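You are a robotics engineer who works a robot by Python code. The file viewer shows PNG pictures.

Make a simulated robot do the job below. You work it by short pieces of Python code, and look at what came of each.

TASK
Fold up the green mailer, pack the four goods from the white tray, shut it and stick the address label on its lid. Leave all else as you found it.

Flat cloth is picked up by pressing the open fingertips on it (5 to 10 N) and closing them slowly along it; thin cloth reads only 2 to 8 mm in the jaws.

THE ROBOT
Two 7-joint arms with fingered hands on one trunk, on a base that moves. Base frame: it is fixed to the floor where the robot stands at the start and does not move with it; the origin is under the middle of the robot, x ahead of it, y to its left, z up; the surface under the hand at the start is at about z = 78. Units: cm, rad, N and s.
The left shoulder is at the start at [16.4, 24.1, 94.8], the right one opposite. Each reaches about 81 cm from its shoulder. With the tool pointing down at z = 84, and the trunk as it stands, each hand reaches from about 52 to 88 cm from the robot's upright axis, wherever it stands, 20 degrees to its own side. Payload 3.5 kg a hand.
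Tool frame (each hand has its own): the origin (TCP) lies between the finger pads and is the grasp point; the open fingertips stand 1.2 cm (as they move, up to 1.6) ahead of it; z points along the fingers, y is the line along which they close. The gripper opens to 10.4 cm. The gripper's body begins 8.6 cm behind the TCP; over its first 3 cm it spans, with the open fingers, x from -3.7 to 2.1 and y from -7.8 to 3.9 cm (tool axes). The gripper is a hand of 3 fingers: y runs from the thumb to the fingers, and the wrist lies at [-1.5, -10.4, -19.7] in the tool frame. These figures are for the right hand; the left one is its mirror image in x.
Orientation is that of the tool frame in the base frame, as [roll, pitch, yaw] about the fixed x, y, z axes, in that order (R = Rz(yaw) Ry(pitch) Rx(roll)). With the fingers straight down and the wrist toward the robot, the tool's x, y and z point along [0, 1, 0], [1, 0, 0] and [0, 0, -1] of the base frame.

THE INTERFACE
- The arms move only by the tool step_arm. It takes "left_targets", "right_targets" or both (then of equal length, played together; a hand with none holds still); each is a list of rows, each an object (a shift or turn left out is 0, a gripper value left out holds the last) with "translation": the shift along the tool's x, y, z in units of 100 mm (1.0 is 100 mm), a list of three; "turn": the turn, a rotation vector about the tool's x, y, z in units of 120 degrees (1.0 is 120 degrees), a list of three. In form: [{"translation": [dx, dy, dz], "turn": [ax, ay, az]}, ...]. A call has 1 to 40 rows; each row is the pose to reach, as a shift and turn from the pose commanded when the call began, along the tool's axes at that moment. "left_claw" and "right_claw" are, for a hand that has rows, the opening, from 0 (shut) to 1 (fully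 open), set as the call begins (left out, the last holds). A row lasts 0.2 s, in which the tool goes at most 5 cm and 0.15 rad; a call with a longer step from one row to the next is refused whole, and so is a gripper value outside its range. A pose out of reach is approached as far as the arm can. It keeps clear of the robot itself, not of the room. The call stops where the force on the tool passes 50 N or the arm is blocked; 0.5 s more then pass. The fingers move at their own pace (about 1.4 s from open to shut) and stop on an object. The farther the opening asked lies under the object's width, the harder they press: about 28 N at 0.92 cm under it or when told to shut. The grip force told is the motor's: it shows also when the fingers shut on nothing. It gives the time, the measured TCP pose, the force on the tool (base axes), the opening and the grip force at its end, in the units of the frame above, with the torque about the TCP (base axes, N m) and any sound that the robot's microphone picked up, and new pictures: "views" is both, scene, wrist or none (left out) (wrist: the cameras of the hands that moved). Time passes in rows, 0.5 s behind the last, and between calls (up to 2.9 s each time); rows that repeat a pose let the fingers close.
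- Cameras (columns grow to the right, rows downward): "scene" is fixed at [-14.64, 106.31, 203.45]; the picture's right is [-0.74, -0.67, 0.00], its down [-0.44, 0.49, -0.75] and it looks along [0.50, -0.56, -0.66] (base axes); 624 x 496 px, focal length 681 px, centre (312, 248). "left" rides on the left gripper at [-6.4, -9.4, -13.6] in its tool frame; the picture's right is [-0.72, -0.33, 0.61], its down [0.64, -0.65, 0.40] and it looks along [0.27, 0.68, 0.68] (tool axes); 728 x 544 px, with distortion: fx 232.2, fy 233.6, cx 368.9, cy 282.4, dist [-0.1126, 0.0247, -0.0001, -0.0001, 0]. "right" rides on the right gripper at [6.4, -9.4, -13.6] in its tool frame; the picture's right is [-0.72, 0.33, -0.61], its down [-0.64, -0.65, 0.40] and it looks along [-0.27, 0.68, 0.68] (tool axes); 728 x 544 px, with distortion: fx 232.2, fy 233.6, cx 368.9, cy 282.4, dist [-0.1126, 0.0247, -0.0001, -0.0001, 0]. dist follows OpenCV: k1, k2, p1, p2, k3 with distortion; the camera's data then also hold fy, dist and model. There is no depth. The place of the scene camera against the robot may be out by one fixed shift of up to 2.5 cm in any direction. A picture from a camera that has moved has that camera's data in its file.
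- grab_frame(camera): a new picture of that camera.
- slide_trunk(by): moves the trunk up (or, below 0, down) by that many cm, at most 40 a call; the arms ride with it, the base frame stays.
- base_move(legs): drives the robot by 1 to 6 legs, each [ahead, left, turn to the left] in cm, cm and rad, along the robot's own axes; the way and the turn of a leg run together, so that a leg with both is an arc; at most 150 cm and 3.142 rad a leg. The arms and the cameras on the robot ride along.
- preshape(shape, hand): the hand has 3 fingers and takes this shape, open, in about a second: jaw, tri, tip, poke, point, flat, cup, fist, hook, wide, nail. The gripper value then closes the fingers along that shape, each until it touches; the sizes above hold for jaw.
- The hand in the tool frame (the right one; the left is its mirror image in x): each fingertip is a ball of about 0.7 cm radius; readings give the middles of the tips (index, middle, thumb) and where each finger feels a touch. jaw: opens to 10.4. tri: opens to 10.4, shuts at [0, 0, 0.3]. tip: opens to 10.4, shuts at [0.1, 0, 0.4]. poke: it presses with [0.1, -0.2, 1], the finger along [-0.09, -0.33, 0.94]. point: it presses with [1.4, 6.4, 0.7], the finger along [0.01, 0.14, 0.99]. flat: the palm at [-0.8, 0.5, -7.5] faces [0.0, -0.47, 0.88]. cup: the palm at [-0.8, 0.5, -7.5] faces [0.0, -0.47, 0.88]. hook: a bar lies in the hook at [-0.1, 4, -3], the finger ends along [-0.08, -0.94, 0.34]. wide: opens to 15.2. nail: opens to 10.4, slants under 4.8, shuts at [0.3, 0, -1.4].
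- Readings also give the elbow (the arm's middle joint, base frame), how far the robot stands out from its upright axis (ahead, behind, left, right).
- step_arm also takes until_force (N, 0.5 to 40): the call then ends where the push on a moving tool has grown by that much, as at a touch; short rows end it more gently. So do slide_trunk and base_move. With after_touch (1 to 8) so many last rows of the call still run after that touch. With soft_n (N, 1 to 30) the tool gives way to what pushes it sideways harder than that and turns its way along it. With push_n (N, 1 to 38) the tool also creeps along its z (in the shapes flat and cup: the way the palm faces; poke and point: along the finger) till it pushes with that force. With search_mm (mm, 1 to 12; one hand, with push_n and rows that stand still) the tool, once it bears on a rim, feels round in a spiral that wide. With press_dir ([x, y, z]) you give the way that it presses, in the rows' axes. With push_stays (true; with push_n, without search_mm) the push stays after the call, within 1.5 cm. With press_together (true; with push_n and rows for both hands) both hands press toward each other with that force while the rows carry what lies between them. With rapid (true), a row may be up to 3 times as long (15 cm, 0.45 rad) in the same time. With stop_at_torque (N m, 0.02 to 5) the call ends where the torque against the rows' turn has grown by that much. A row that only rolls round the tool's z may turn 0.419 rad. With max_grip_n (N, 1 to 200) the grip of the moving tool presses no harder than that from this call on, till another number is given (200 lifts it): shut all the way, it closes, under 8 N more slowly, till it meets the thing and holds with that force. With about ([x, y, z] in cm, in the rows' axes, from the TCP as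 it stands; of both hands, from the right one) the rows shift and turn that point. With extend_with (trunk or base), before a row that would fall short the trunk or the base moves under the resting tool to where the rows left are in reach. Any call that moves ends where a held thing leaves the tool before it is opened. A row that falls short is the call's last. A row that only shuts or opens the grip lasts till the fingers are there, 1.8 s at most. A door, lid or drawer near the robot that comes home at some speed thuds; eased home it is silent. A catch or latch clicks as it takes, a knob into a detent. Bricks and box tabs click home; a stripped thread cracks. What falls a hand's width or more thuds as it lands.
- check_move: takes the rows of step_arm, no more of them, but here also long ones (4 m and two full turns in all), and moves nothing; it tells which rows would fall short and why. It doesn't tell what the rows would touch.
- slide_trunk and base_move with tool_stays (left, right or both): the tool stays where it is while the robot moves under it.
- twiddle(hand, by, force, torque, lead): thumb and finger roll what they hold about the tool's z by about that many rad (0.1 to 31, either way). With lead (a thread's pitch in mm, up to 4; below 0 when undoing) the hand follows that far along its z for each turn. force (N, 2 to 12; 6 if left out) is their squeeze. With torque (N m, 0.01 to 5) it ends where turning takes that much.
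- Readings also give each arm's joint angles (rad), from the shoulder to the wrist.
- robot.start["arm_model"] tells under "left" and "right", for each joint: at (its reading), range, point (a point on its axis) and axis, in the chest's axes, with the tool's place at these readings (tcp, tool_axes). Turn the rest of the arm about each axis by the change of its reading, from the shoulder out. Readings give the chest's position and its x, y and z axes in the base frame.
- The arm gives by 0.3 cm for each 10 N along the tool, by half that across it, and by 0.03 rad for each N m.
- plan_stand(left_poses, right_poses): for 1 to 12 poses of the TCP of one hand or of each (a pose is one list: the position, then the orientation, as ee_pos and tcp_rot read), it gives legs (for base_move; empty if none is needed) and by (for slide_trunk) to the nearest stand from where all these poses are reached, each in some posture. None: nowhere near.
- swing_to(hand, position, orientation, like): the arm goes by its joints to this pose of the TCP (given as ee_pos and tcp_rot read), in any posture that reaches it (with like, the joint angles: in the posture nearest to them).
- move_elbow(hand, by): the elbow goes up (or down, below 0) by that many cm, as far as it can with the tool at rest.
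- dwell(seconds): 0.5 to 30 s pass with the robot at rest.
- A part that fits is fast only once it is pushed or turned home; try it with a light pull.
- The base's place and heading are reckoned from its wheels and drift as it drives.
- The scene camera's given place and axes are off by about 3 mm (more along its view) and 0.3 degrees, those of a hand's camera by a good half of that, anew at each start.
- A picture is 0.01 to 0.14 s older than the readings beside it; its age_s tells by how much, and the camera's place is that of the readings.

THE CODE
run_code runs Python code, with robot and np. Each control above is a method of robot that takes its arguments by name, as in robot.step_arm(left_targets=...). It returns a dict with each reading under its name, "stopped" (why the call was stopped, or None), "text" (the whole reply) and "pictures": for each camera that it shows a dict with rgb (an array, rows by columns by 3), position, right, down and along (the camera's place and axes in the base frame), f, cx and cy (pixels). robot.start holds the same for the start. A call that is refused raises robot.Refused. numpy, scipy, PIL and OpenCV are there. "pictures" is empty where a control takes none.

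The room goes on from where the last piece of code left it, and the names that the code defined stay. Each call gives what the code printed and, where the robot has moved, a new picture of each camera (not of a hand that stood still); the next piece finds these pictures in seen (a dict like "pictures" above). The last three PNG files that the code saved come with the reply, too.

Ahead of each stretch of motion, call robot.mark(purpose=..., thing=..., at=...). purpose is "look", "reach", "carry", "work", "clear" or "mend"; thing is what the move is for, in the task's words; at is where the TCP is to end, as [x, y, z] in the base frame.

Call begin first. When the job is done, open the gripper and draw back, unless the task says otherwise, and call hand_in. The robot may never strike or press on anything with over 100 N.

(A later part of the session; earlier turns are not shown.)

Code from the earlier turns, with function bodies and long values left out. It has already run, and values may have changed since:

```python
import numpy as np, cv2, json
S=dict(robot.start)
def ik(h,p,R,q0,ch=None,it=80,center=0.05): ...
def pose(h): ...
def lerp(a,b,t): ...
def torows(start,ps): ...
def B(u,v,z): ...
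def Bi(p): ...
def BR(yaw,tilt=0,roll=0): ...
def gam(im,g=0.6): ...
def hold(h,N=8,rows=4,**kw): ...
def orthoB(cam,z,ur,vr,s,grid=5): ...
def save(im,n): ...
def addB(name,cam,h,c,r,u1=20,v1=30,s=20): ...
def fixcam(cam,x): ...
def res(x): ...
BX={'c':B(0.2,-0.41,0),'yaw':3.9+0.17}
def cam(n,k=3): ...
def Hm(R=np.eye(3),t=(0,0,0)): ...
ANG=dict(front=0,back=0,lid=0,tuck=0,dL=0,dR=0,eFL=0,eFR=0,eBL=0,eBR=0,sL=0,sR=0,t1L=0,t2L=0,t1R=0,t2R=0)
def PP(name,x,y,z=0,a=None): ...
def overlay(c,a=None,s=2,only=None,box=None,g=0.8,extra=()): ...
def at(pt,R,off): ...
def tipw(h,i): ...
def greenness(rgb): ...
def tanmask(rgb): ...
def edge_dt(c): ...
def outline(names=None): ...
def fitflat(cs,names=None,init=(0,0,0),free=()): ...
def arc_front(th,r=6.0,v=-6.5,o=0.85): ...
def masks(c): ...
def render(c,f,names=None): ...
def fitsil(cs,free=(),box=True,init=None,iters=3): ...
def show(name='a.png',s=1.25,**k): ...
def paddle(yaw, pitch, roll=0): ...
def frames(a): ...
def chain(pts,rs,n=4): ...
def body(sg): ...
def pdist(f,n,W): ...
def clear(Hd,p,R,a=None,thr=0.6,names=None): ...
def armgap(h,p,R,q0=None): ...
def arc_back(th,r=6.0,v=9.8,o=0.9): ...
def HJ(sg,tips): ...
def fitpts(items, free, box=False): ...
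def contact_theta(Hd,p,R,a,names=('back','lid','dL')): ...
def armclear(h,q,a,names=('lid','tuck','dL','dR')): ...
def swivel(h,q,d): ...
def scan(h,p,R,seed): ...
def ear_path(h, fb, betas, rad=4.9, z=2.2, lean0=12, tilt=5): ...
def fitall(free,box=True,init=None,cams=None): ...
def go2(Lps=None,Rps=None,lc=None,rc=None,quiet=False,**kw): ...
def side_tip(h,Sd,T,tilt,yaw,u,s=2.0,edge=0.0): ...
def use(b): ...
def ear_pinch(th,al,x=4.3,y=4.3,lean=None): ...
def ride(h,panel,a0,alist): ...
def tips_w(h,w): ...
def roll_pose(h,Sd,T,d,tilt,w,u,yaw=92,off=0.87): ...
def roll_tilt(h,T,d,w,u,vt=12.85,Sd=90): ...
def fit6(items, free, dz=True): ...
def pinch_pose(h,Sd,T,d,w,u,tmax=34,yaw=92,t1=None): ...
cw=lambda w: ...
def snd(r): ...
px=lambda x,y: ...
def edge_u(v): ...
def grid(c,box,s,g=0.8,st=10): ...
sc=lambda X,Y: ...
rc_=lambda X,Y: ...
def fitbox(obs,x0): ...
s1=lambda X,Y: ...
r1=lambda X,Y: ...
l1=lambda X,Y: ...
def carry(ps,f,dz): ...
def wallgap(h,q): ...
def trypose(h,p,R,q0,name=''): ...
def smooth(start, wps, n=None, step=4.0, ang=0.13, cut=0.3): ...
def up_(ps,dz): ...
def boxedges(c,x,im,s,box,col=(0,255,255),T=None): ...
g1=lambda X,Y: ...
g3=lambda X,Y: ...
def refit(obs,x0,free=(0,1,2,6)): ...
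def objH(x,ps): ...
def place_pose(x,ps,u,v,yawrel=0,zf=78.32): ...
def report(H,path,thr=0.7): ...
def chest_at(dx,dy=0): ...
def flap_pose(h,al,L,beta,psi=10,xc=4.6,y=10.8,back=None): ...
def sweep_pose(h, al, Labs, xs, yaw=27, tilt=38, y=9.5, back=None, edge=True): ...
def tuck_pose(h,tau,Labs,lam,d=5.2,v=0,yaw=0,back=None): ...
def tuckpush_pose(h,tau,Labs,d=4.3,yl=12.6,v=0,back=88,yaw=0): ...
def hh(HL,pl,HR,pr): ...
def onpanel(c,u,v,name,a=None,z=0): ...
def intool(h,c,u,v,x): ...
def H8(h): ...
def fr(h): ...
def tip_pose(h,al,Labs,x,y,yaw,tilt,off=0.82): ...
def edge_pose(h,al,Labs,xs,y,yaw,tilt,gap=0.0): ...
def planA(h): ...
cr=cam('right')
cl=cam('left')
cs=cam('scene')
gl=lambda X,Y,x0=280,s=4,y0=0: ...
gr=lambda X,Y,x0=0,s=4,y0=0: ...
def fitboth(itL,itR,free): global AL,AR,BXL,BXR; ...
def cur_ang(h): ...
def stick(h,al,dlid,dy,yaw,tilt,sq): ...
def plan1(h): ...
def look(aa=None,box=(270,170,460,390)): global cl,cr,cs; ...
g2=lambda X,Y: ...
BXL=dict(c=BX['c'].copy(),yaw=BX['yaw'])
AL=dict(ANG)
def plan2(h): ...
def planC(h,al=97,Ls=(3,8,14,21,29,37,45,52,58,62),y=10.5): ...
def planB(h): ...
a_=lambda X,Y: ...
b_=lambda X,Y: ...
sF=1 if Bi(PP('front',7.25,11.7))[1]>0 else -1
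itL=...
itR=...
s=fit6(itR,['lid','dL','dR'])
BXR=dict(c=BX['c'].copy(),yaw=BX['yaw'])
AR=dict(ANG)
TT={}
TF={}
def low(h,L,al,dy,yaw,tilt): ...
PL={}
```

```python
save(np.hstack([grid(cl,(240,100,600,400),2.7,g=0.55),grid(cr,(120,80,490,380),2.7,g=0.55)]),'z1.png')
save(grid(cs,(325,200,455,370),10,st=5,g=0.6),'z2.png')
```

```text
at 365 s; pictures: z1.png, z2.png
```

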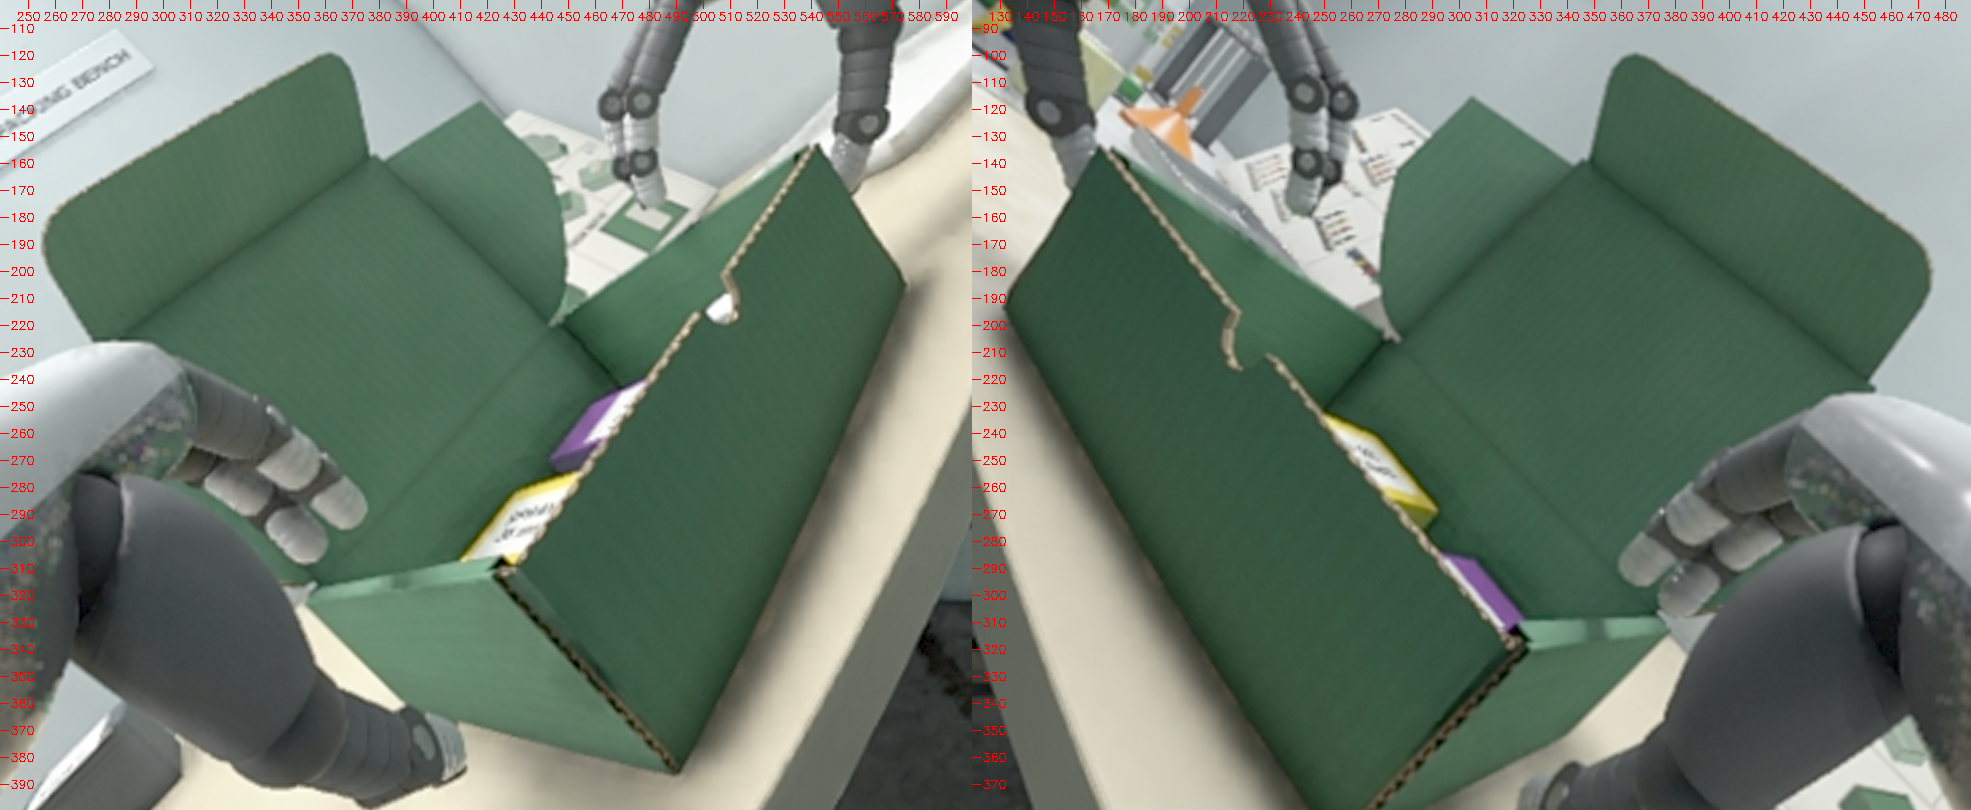

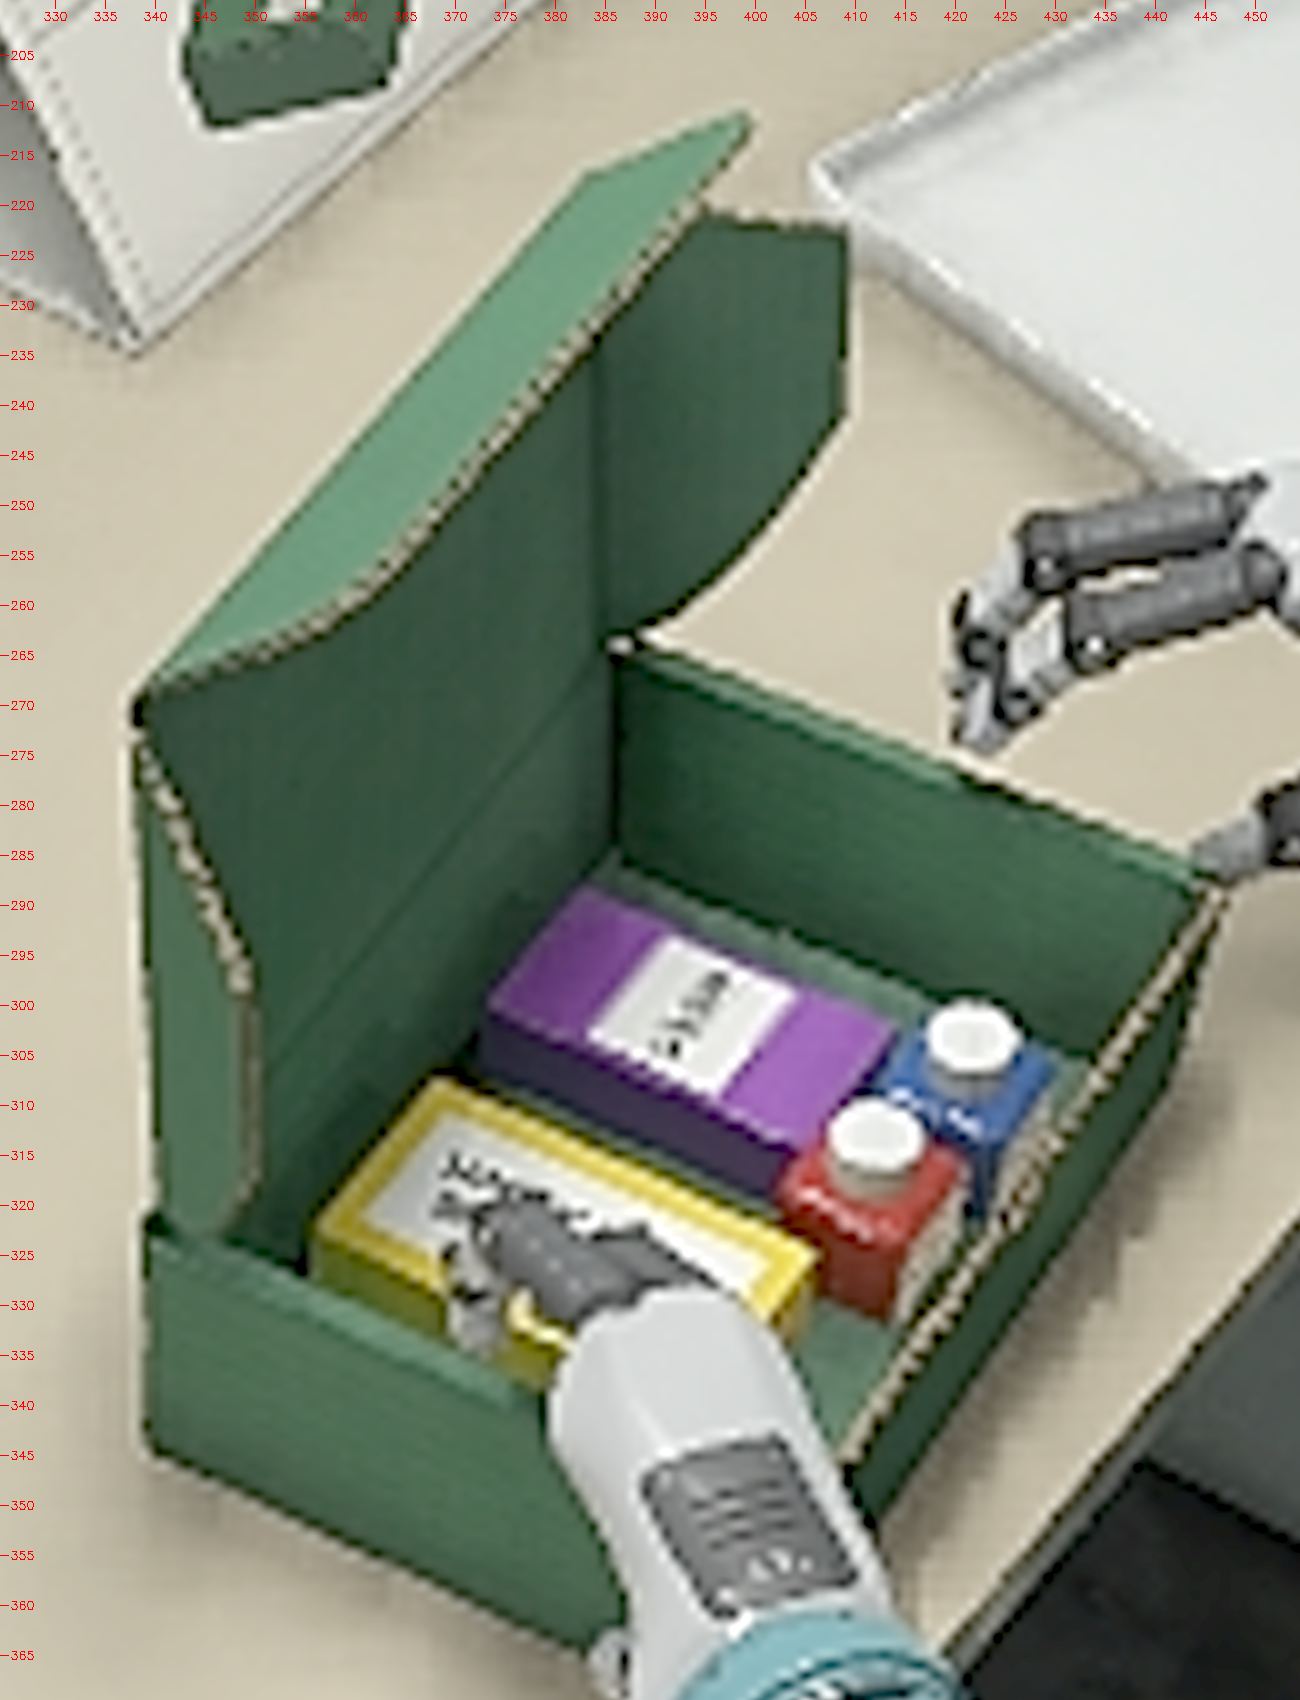

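```python
a_=lambda X,Y:gl(X,Y,240,2.7,100);b_=lambda X,Y:gr(X-972,Y,120,2.7,80);c_=lambda X,Y:gl(X,Y,325,10,200)
ANG.update(lid=3,dL=52,dR=52,tuck=54)
sc=[(cs,'dL',(6.4,-12.5,0.0),c_(245,985)),(cs,'dR',(6.4,12.5,0.0),c_(848,230)),(cs,'dR',(6.4,6.7,0.0),c_(848,410)),(cs,'lid',(15.4,10.9,0),c_(135,705))]
itL=[(cl,'lid',(15.4,-10.9,0.1),a_(376,155)),(cl,'dR',(6.4,12.5,0.0),a_(481,101)),(cl,'dR',(6.4,6.7,0.0),a_(551,176)),(cl,'lid',(0,-10.9,0.1),a_(551,326)),(cl,'base',(-8.0,11.9,-0.15),a_(680,772)),(cl,'base',(-8.0,-11.9,-0.15),a_(905,284)),(cl,'front',(7.25,11.7*sF,0),a_(505,574)),(cl,'front',(7.25,-11.7*sF,0),a_(815,147))]
itR=[(cr,'lid',(15.4,-10.9,0.0),b_(1875,387)),(cr,'lid',(15.4,10.9,0.1),b_(1585,159)),(cr,'dL',(6.4,-12.5,0.0),b_(1472,97)),(cr,'dL',(6.4,-6.7,0.0),b_(1397,178)),(cr,'lid',(0,10.9,0.1),b_(1399,341)),(cr,'front',(7.25,-11.7*sF,0),b_(1517,646)),(cr,'front',(7.25,11.7*sF,0),b_(1103,149)),(cr,'base',(-8.0,11.9,-0.15),b_(1005,303))]
fitboth(itL+sc,itR+sc,['lid','dL','dR'])
def pinch_pose(h,al,L,psr=55,lam=28,xc=4.1,y=11.5,back=0.0,a_hand=None):
    fr(h);sd='dL' if h=='left' else 'dR';sg=1 if h=='left' else -1
    a={'lid':L+90-ANG['back'],sd:al};F=frames({**ANG,**a})[sd];c=(F@np.array([xc,-sg*y,0,1]))[:3]
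    if a_hand is not None: F=frames({**ANG,**a,sd:a_hand})[sd]
    xf=F[:3,0];yl=-sg*F[:3,1];n=-F[:3,2];p_=np.radians(psr);l_=np.radians(lam)
    av=-(np.cos(p_)*xf+np.sin(p_)*yl);tz=np.cos(l_)*av-np.sin(l_)*n;ty=np.sin(l_)*av+np.cos(l_)*n
    R=np.array([np.cross(ty,tz),ty,tz]).T
    return at(c-av*back,R,[0.15*sg,-0.1,0.32]),a
for psr in(55,45,35):
  for lam in(28,15):
    for h in('left','right'):
        q=np.array(S[h+'_joint angles']);o=[]
        q=ik(h,*pinch_pose(h,52,-3,psr,lam)[0],q*[1,1,1,1,0.5,1,0.3],center=0.05,it=100)[0]
        for al,L in[(52,-3),(95,0),(95,20),(95,40),(95,56)]:
            ps,a=pinch_pose(h,al,L,psr,lam);q,ep,er,m=ik(h,*ps,q,center=0.02,it=60);o.append('%.1f[%.1f %.1f %.1f %.1f]'%(ep,*q[3:]))
        print(psr,lam,h,o)
```

```text
{'lid': np.float64(2.8), 'dL': np.float64(54.1), 'dR': np.float64(47.3)} [46.57  7.83 78.25] 9.4 rms 1.1
[-0.2 -1.2  0.6 -0.1  0.3 -1.7 -0.8  1.5 -1.5  1.5  0.8  2.1  1.4 -2.1  0.  -0.4 -0.1 -0.3 -0.5  0.  -1.6  0.4 -1.1 -0.4 -0.2]
{'lid': np.float64(2.4), 'dL': np.float64(50.4), 'dR': np.float64(51.8)} [46.64  7.45 78.22] 10.2 rms 1.1
[ 1.2  0.4  0.1 -1.   0.1 -0.8 -0.1 -2.3  1.1  1.5 -0.7 -0.8  0.4 -0.6 -1.1  3.6 -0.6 -0.4 -0.5  0.1 -1.5  0.6 -0.3 -0.8 -0. ]
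55 28 left ['0.0[1.5 1.4 -1.5 2.0]', '0.0[1.5 1.3 -1.8 2.9]', '3.1[2.0 0.8 -2.0 3.0]', '0.0[2.3 -0.8 -1.9 2.1]', '0.0[2.2 -1.1 -1.4 2.3]']
55 28 right ['0.0[1.0 -1.5 1.4 -1.8]', '0.0[1.4 -1.8 1.5 -0.6]', '0.0[2.0 -2.2 1.5 -0.2]', '0.0[2.3 -2.8 1.5 0.2]', '0.8[2.3 -2.9 1.7 1.2]']
55 15 left ['0.0[1.6 1.3 -1.6 2.2]', '0.0[1.4 1.4 -1.9 2.9]', '5.5[1.9 0.9 -2.0 3.0]', '0.0[2.1 -1.1 -2.0 2.1]', '0.0[2.1 -1.4 -1.6 2.4]']
55 15 right ['0.0[1.3 -1.7 1.4 -1.5]', '0.0[1.3 -1.8 1.7 -0.5]', '0.0[1.9 -2.1 1.6 -0.0]', '0.0[2.2 -2.5 1.7 0.5]', '0.0[2.2 -2.7 1.9 1.0]']
45 28 left ['0.0[1.7 1.3 -1.4 2.1]', '0.0[1.7 1.0 -1.9 3.0]', '4.2[2.1 0.5 -2.0 3.0]', '0.0[2.3 -0.9 -1.7 2.2]', '0.0[2.2 -1.3 -1.3 2.5]']
45 28 right ['0.0[1.2 -1.6 1.2 -1.7]', '0.0[1.6 -2.0 1.5 -0.5]', '0.0[2.1 -2.4 1.5 -0.0]', '0.7[2.3 -2.9 1.5 0.7]', '2.8[2.2 -2.9 1.9 1.3]']
45 15 left ['0.0[1.8 1.1 -1.6 2.3]', '0.6[1.5 1.1 -2.0 3.0]', '8.8[2.0 0.6 -2.0 3.0]', '0.0[2.1 -1.2 -1.8 2.2]', '0.0[2.0 -1.5 -1.5 2.6]']
45 15 right ['0.0[1.5 -1.8 1.2 -1.4]', '0.0[1.5 -2.0 1.6 -0.4]', '0.0[2.0 -2.3 1.7 0.1]', '0.0[2.2 -2.7 1.8 0.7]', '0.0[2.1 -2.7 2.0 1.3]']
35 28 left ['0.0[1.9 1.1 -1.4 2.1]', '0.3[1.8 0.8 -2.0 3.0]', '0.8[2.2 -0.6 -2.0 2.2]', '0.0[2.2 -1.1 -1.4 2.3]', '0.0[2.1 -1.5 -1.2 2.8]']
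35 28 right ['0.0[1.4 -1.6 1.1 -1.6]', '0.0[1.8 -2.2 1.5 -0.3]', '0.0[2.2 -2.7 1.5 0.1]', '0.6[2.3 -2.9 1.7 1.1]', '4.2[2.1 -2.9 2.0 1.4]']
35 15 left ['0.0[1.9 0.9 -1.6 2.3]', '2.6[1.7 0.9 -2.0 3.0]', '10.6[2.0 0.2 -2.0 3.0]', '0.0[2.0 -1.3 -1.7 2.4]', '0.0[1.9 -1.6 -1.5 2.8]']
35 15 right ['0.0[1.6 -1.9 1.1 -1.3]', '0.0[1.7 -2.2 1.6 -0.2]', '0.0[2.1 -2.5 1.7 0.3]', '0.0[2.2 -2.7 1.9 1.0]', '3.0[2.0 -2.7 2.0 1.4]']
at 365 s; pictures: none, as the robot has not moved
```

```python
ANG.update(lid=2.6,dL=54,dR=50,back=84.2);L0=2.6-5.8
PSR,LAM=55,18
def HP(h,w):
    sg=1 if h=='right' else -1;m=lambda p:[p[0]*sg,p[1],p[2]];H=H8(h);t=w/2
    H['index']=chain([m([0.6,t,0.4]),m([0.62,t+0.6+0.08*(4-t),-0.8]),m([0.68,2.6+0.55*t,-3.0]),m([0.8,2.9,-7.6])],[.7,.75,.85,1.0])
    H['middle']=chain([m([-1.1,t,0.4]),m([-1.1,t+0.8+0.08*(4-t),-0.7]),m([-1.15,3.4+0.55*t,-3.0]),m([-1.3,3.2,-7.8])],[.7,.75,.85,1.0])
    H['thumb']=HJ(sg,tips_w(h,w))['thumb'];H['palm']=chain([m([0.5,2.0,-8.6]),m([0.2,-3.5,-13])],[1.6,2.2])+chain([m([-1.2,2.2,-8.6]),m([-1.6,-3.5,-13])],[1.6,2.2])
    return H
preR=pinch_pose('right',50,L0,PSR,LAM,back=4.0)[0];gR=pinch_pose('right',50,L0,PSR,LAM)[0]
use(BXR);pR=pose('right')
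mid=lerp(pR,preR,0.45);mid=(B(-2.5,-17.5,17),mid[1])
Rps=smooth(pR,[mid,preR]);print(len(Rps))
q=np.array(S['right_joint angles'])
for ps in Rps+[gR]:
    q,ep,er,m=ik('right',*ps,q,center=0.02,it=40);print(Bi(ps[0]).round(1),clear(HP('right',5),*ps,thr=1.3),q.round(2),round(ep,1),wallgap('right',q))
preL=tip_pose('left',54,L0,3.8,10.8,32,39,off=2.0)[0];pL=pose('left')
Lps=smooth(pL,[(B(0,18,12.5),lerp(pL,preL,0.5)[1]),preL],n=10)
for ps in Lps: print(Bi(ps[0]).round(1),clear(HP('left',8),*ps,thr=1.3))
swR=[pinch_pose('right',al,L,PSR,LAM)[0] for al,L in[(60,-3),(75,-2),(88,-1),(95,0),(95,10),(95,20),(95,30),(95,40),(95,50),(95,57)]]
swL=[tip_pose('left',al,L,3.8,10.8,32+6*max(L,0)/57,39,off=0.75)[0] for al,L in[(60,-3),(75,-2),(88,-1),(95,0),(95,10),(95,20),(95,30),(95,40),(95,50),(95,57)]]
for (al,L),ps,pl in zip([(60,-3),(75,-2),(88,-1),(95,0),(95,10),(95,20),(95,30),(95,40),(95,50),(95,57)],swR,swL):
    use(BXR);c1=clear(HP('right',1.65),*ps,a={'lid':L+5.8,'dR':al,'dL':al},thr=1.0);use(BXL);c2=clear(HP('left',8),*pl,a={'lid':L+5.8,'dR':al,'dL':al},thr=1.0)
    print(al,L,c1,c2,round(hh(HP('left',8),pl,HP('right',1.65),ps),1))
n=len(Rps)
print(robot.check_move(left_targets=torows(pL,Lps+[Lps[-1]]*(n+1-len(Lps))+swL),right_targets=torows(pR,Rps+[gR]+swR))['text'])
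```

```text
14
[ -4.6 -13.4   8.3] {} [ 1.64  1.11 -1.17  2.15 -2.32  0.54 -2.42] 0.0 12.0
[ -4.2 -14.1   9.8] {} [ 1.71  1.1  -1.19  2.14 -2.27  0.62 -2.33] 0.0 12.0
[ -3.8 -14.9  11.4] {} [ 1.8   1.09 -1.2   2.12 -2.19  0.71 -2.26] 0.0 12.2
[ -3.3 -15.5  13. ] {} [ 1.87  1.06 -1.2   2.08 -2.12  0.81 -2.18] 0.0 12.6
[ -2.8 -16.   14.5] {} [ 1.94  1.03 -1.21  2.03 -2.06  0.9  -2.11] 0.0 13.1
[ -2.1 -16.5  15.9] {} [ 2.    0.98 -1.21  1.97 -2.    1.   -2.04] 0.0 13.8
[ -1.4 -16.6  17.1] {} [ 2.06  0.93 -1.22  1.89 -1.95  1.08 -1.97] 0.0 14.7
[ -0.5 -16.5  18.1] {} [ 2.11  0.87 -1.24  1.81 -1.9   1.16 -1.9 ] 0.0 15.9
[  0.5 -16.4  19.1] {} [ 2.15  0.81 -1.25  1.71 -1.85  1.23 -1.84] 0.0 17.2
[  1.4 -16.2  20. ] {'index/dR': 0.9} [ 2.2   0.75 -1.27  1.6  -1.8   1.29 -1.78] 0.0 18.6
[  2.5 -15.9  20.8] {'index/dR': 0.9} [ 2.24  0.68 -1.3   1.48 -1.76  1.35 -1.73] 0.0 20.3
[  3.5 -15.6  21.6] {} [ 2.28  0.6  -1.32  1.35 -1.7   1.4  -1.69] 0.0 22.1
[  4.3 -15.3  22.2] {} [ 2.31  0.55 -1.34  1.24 -1.66  1.43 -1.66] 0.0 23.6
[  4.7 -15.2  22.5] {} [ 2.33  0.52 -1.36  1.18 -1.64  1.45 -1.65] 0.0 24.4
[  6.3 -13.7  19.2] {} [ 2.28  0.49 -1.4   1.19 -1.67  1.37 -1.62] 0.0 25.1
[-3.8 14.3  8.3] {}
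[-3.1 15.   9.1] {}
[-2.2 15.9 10.1] {}
[-1.2 16.6 11.1] {'middle/dL': 1.1}
[-0.2 17.2 12.1] {'index/dL': 0.8, 'middle/dL': 0.8}
[ 1.  17.4 13.1] {'index/dL': -0.2, 'middle/dL': 1.0}
[ 2.2 17.5 14. ] {'index/dL': -0.2}
[ 3.5 17.3 14.9] {'index/dL': 0.2}
[ 4.4 17.1 15.6] {'index/dL': 0.7}
[ 4.9 17.  15.9] {'index/dL': 0.9}
60 -3 {'index/dR': 0.0, 'middle/dR': 0.0, 'thumb/dR': -0.2} {'index/dL': -0.2} 24.7
75 -2 {'index/dR': 0.0, 'middle/dR': 0.0, 'thumb/dR': -0.2} {'index/dL': -0.1} 22.7
88 -1 {'index/dR': 0.0, 'middle/dR': 0.0, 'thumb/dR': -0.2} {'index/dL': -0.1} 20.5
95 0 {'index/dR': 0.0, 'middle/dR': 0.0, 'thumb/dR': -0.2} {'index/dL': -0.1} 19.3
95 10 {'index/dR': 0.0, 'middle/dR': 0.0, 'thumb/dR': -0.2} {'index/dL': -0.1} 19.3
95 20 {'index/dR': 0.0, 'middle/dR': 0.0, 'thumb/dR': -0.2} {'index/dL': -0.1} 19.4
95 30 {'index/dR': 0.0, 'middle/dR': 0.0, 'thumb/dR': -0.2} {'index/dL': -0.1} 18.7
95 40 {'index/dR': 0.0, 'middle/dR': 0.0, 'thumb/dR': -0.2} {'index/dL': -0.1} 18.5
95 50 {'index/dR': 0.0, 'middle/dR': 0.0, 'thumb/dR': -0.2} {'index/dL': -0.1} 18.9
95 57 {'index/dR': 0.0, 'middle/dR': 0.0, 'middle/sR': 0.8, 'middle/t1R': 0.8, 'middle/t2R': 0.9, 'thumb/dR': -0.2} {'index/dL': -0.1} 19.5
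every row is in reach
left fingertips at the last pose, as now bent (base frame): [[42.5, 18.4, 88.2], [43.2, 19.9, 88.2], [37.1, 22.0, 83.2]]
right fingertips at the last pose, as now bent (base frame): [[47.2, -7.1, 88.8], [47.3, -7.0, 87.1], [43.7, 0.2, 88.7]]
at 365 s; pictures: scene
```

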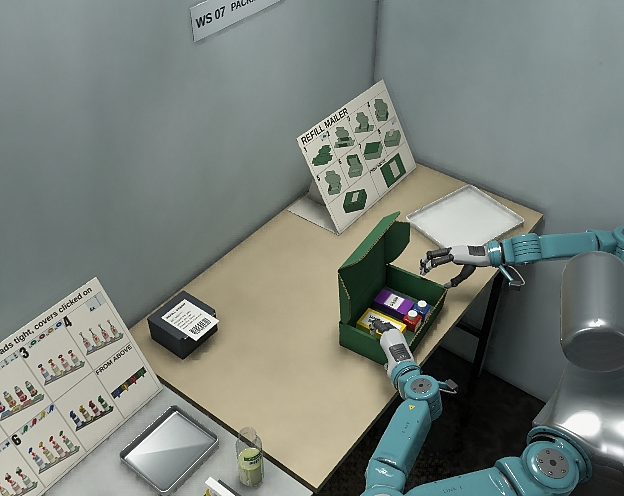

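```python
use(BXR);Rps=smooth(pR,[(B(-3.5,-18.5,18),mid[1]),preR],n=13)
print([clear(HP('right',5.5),*ps,thr=1.0) for ps in Rps])
use(BXL);Lps=smooth(pL,[(B(0,20.8,12.5),lerp(pL,preL,0.5)[1]),preL],n=11)
print([clear(HP('left',8),*ps,thr=1.0) for ps in Lps])
robot.mark(purpose='mend',thing='dust flaps of the mailer (the fingertips slid off)',at=preR[0].round(1).tolist())
r=go2(Lps,Rps,rc=cw(4.8))
look()
```

```text
[{}, {}, {}, {}, {}, {}, {}, {}, {}, {}, {}, {}, {}]
[{}, {}, {}, {}, {}, {}, {}, {}, {'index/dL': 0.9}, {'index/dL': 0.9}, {'index/dL': 0.9}]
t 367.5 stopped: None
  left [48.67, 25.22, 94.21] rot [2.461, 0.003, 1.17] F [-1.2, 0.0, 0.3] T [0.03, 0.0, 0.01] op 6.82 grip 0.1 elb [13.62, 56.95, 100.77]
     tips [[-0.54, 4.1, 0.41], [1.11, 3.93, 0.38], [0.0, -4.15, 0.36]] q [2.314, 1.075, -1.716, 2.105, 0.674, -0.691, 1.18]
  right [54.14, -6.52, 100.58] rot [-2.78, -0.565, 0.85] F [-0.3, -0.8, -0.1] T [-0.01, -0.01, 0.0] op 3.48 grip 0.0 elb [24.39, -27.9, 102.86]
     tips [[0.57, 2.47, 0.48], [-1.2, 2.43, 0.37], [0.02, -2.5, 0.3]] q [2.176, 0.471, -1.073, 1.18, -1.845, 1.59, -1.679]
   left joints allow a turn about the tool's z of : [0.349, -2.269]
   right joints allow a turn about the tool's z of : [0.698, -1.047]
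at 368 s; pictures: scene, right, left, lr.png, s_box.png
```

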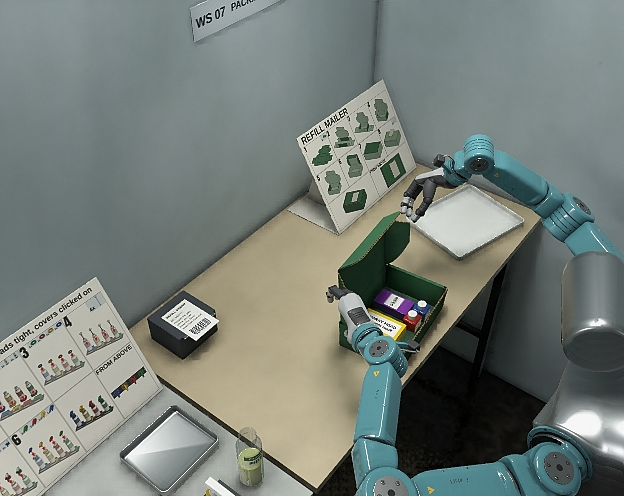

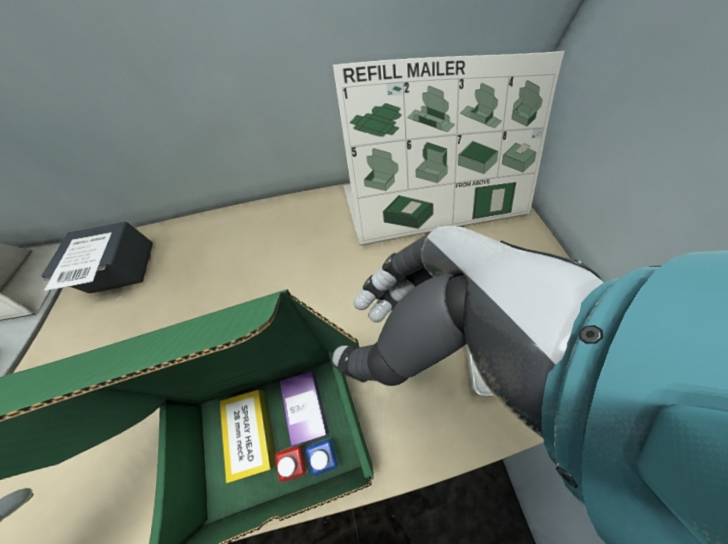

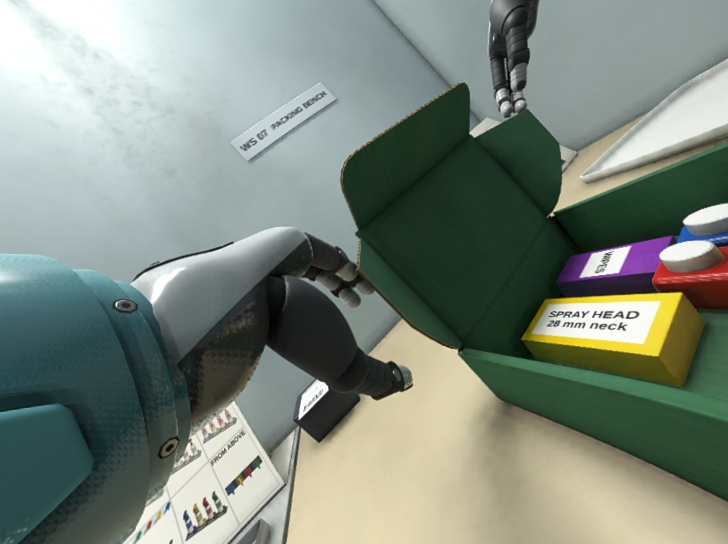

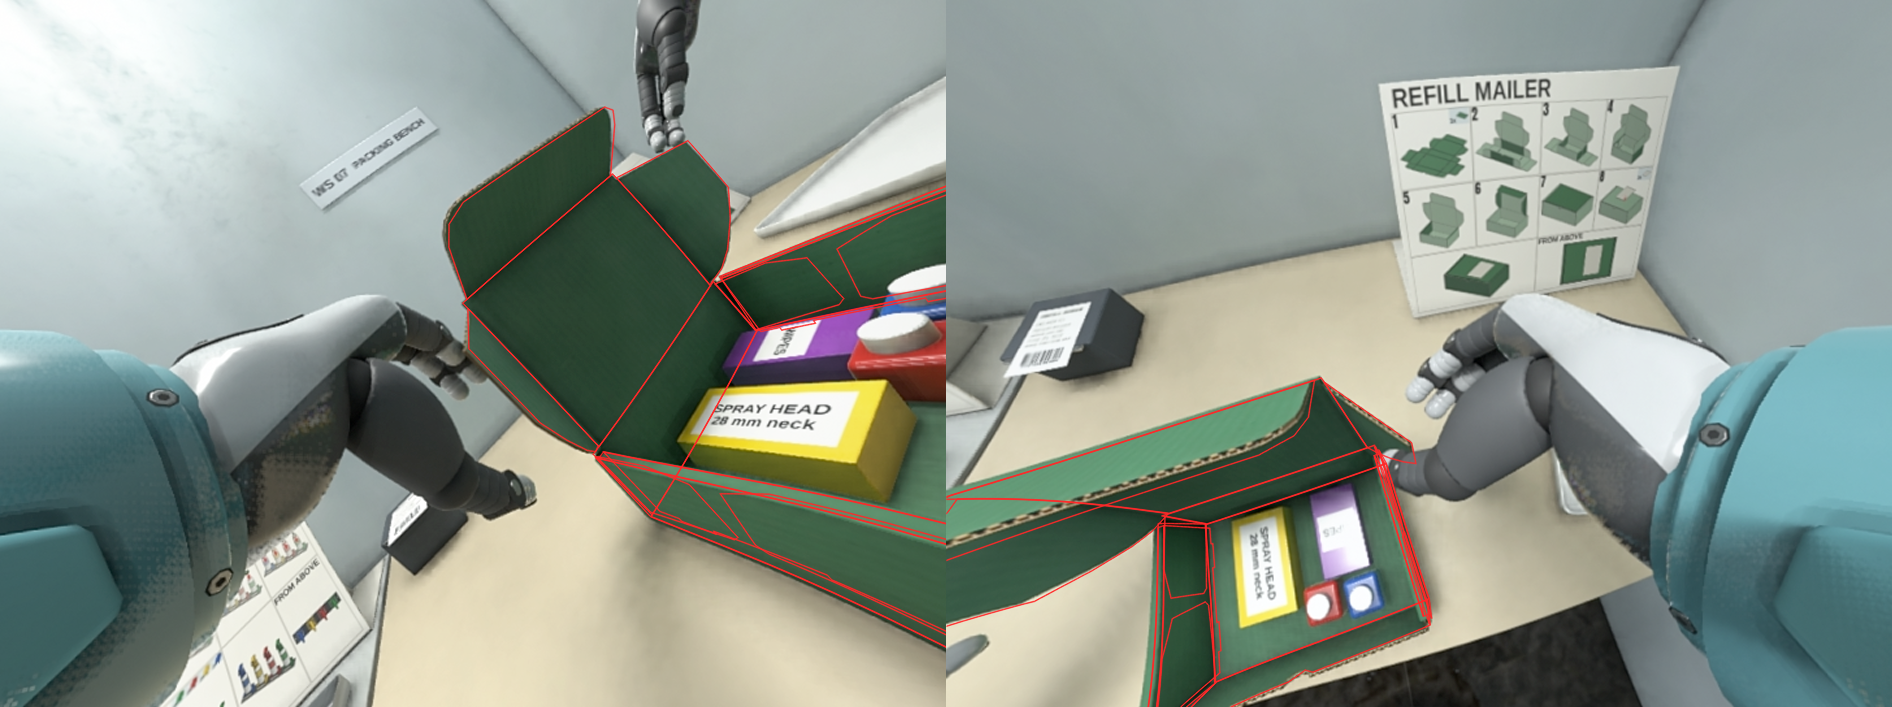

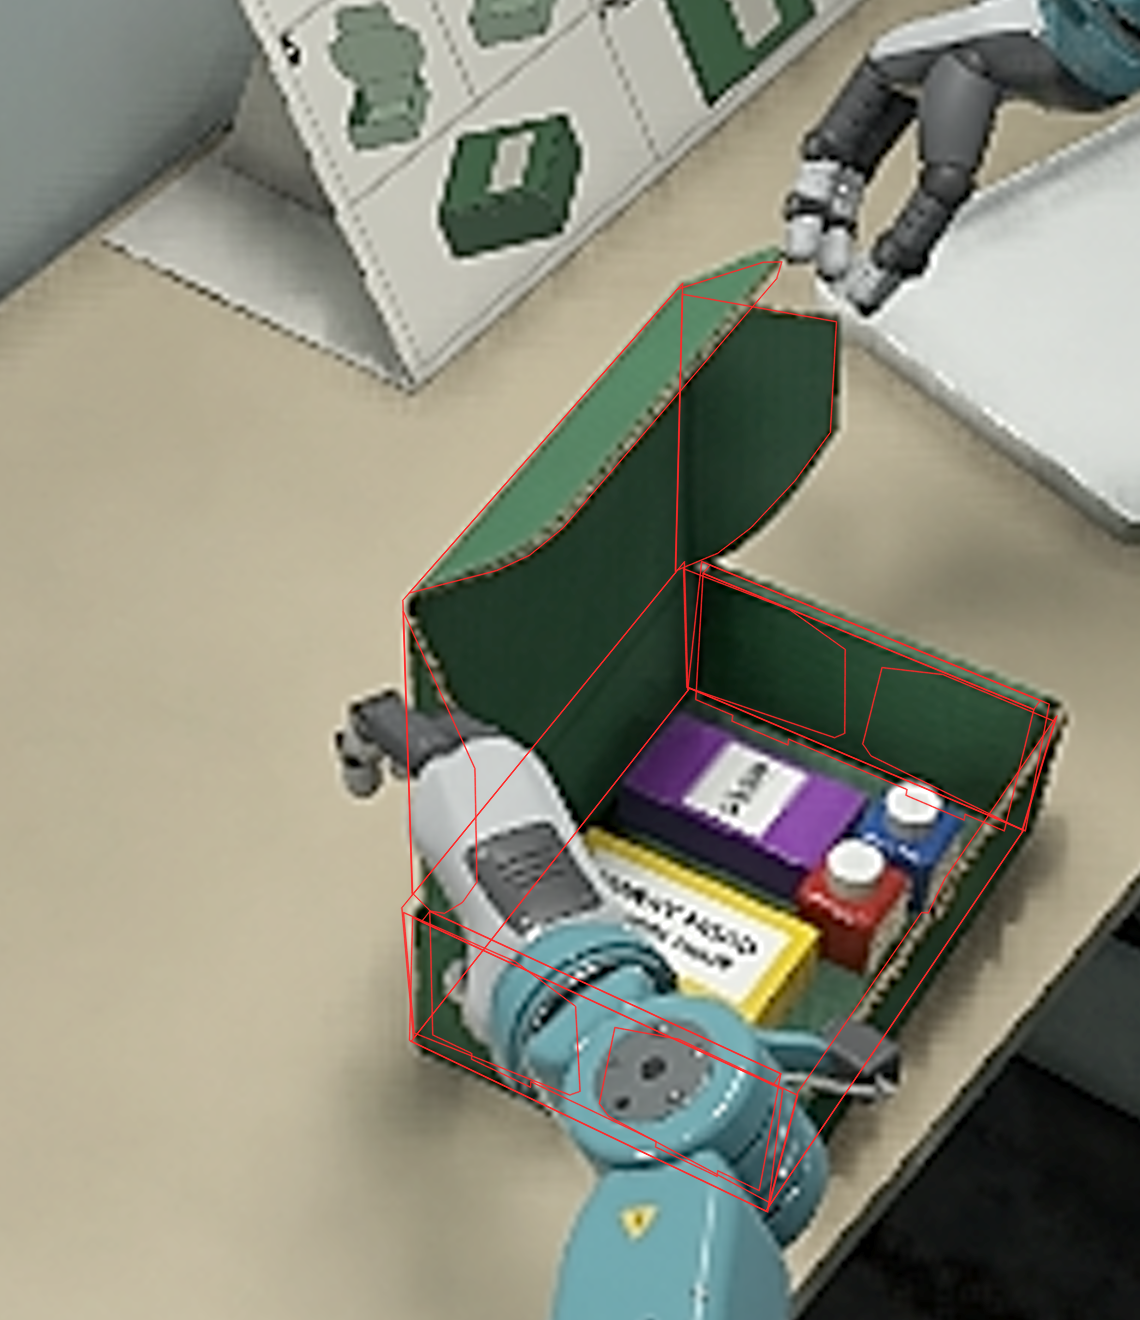

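```python
robot.mark(purpose='reach',thing='right dust flap of the mailer',at=gR[0].round(1).tolist())
r=go2(None,smooth(pose('right'),[gR],n=4),rc=cw(3.3),max_grip_n=24)
assert r['stopped'] is None and np.linalg.norm(r['right_wrist_force'])<4
ks=[(54,-3.2),(60,-3),(67,-2.5),(75,-2),(82.5,-1.5),(90,-1),(94.5,-0.5),(96.5,0)]
Rps=[gR]*3+[pinch_pose('right',al,L,PSR,LAM,y=11.5-0.02*i)[0] for i,(al,L) in enumerate(ks)]
Lps=[pose('left')]+[tip_pose('left',54,L0,3.8,10.8,32,39,off=o)[0] for o in(1.7,1.3)]+[tip_pose('left',max(al,56),L,3.8,10.8-0.02*i,32,39,off=max(0.7,1.05-0.1*i))[0] for i,(al,L) in enumerate(ks)]
robot.mark(purpose='work',thing='dust flaps of the mailer',at=Rps[-1][0].round(1).tolist())
r=go2(Lps,Rps,rc=0)
ANG.update(lid=5.8,dL=96,dR=96,tuck=50)
look()
save(grid(cl,(300,60,728,520),4,g=0.5),'z1.png')
```

```text
t 368.8 stopped: None
  right [55.09, -5.04, 97.43] rot [-2.785, -0.565, 0.854] F [0.3, -1.0, 0.7] T [-0.02, -0.02, -0.01] op 1.89 grip 0.1 elb [24.85, -27.25, 101.28]
     tips [[0.63, 1.61, 0.36], [-1.06, 1.61, 0.34], [0.01, -1.57, 0.2]] q [2.119, 0.452, -1.098, 1.197, -1.88, 1.529, -1.651]
   right joints allow a turn about the tool's z of : [0.698, -1.047]
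t 371.4 stopped: None
  left [46.78, 21.58, 93.93] rot [2.457, 0.002, 1.186] F [-1.6, 2.6, 1.6] T [-0.09, -0.02, 0.15] op 6.77 grip 0.0 elb [15.47, 55.69, 101.46]
     tips [[-0.44, 4.0, 0.41], [1.11, 3.93, 0.38], [0.0, -4.15, 0.36]] q [2.321, 1.002, -1.71, 2.203, 0.578, -0.84, 1.333]
  right [52.98, -2.27, 97.24] rot [-2.834, -0.618, 0.063] F [-0.5, -3.1, 3.0] T [-0.14, 0.01, -0.03] op 0.0 grip 24.1 elb [25.58, -21.83, 105.43]
     tips [[0.85, 0.21, 0.25], [-1.24, 0.59, 0.31], [0.01, -0.89, 0.34]] q [2.286, 0.278, -1.396, 1.363, -2.044, 1.841, -0.595]
   left_touch : [[-0.92, 4.28, 1.19], None, None]
   right_touch : [[0.93, -0.09, 0.32], [-1.59, 0.22, 0.76], [-0.01, -0.39, 0.07]]
   left joints allow a turn about the tool's z of : [0.524, -2.094]
   right joints allow a turn about the tool's z of : [1.222, -2.094]
at 372 s; pictures: scene, right, left, lr.png, s_box.png, z1.png
```

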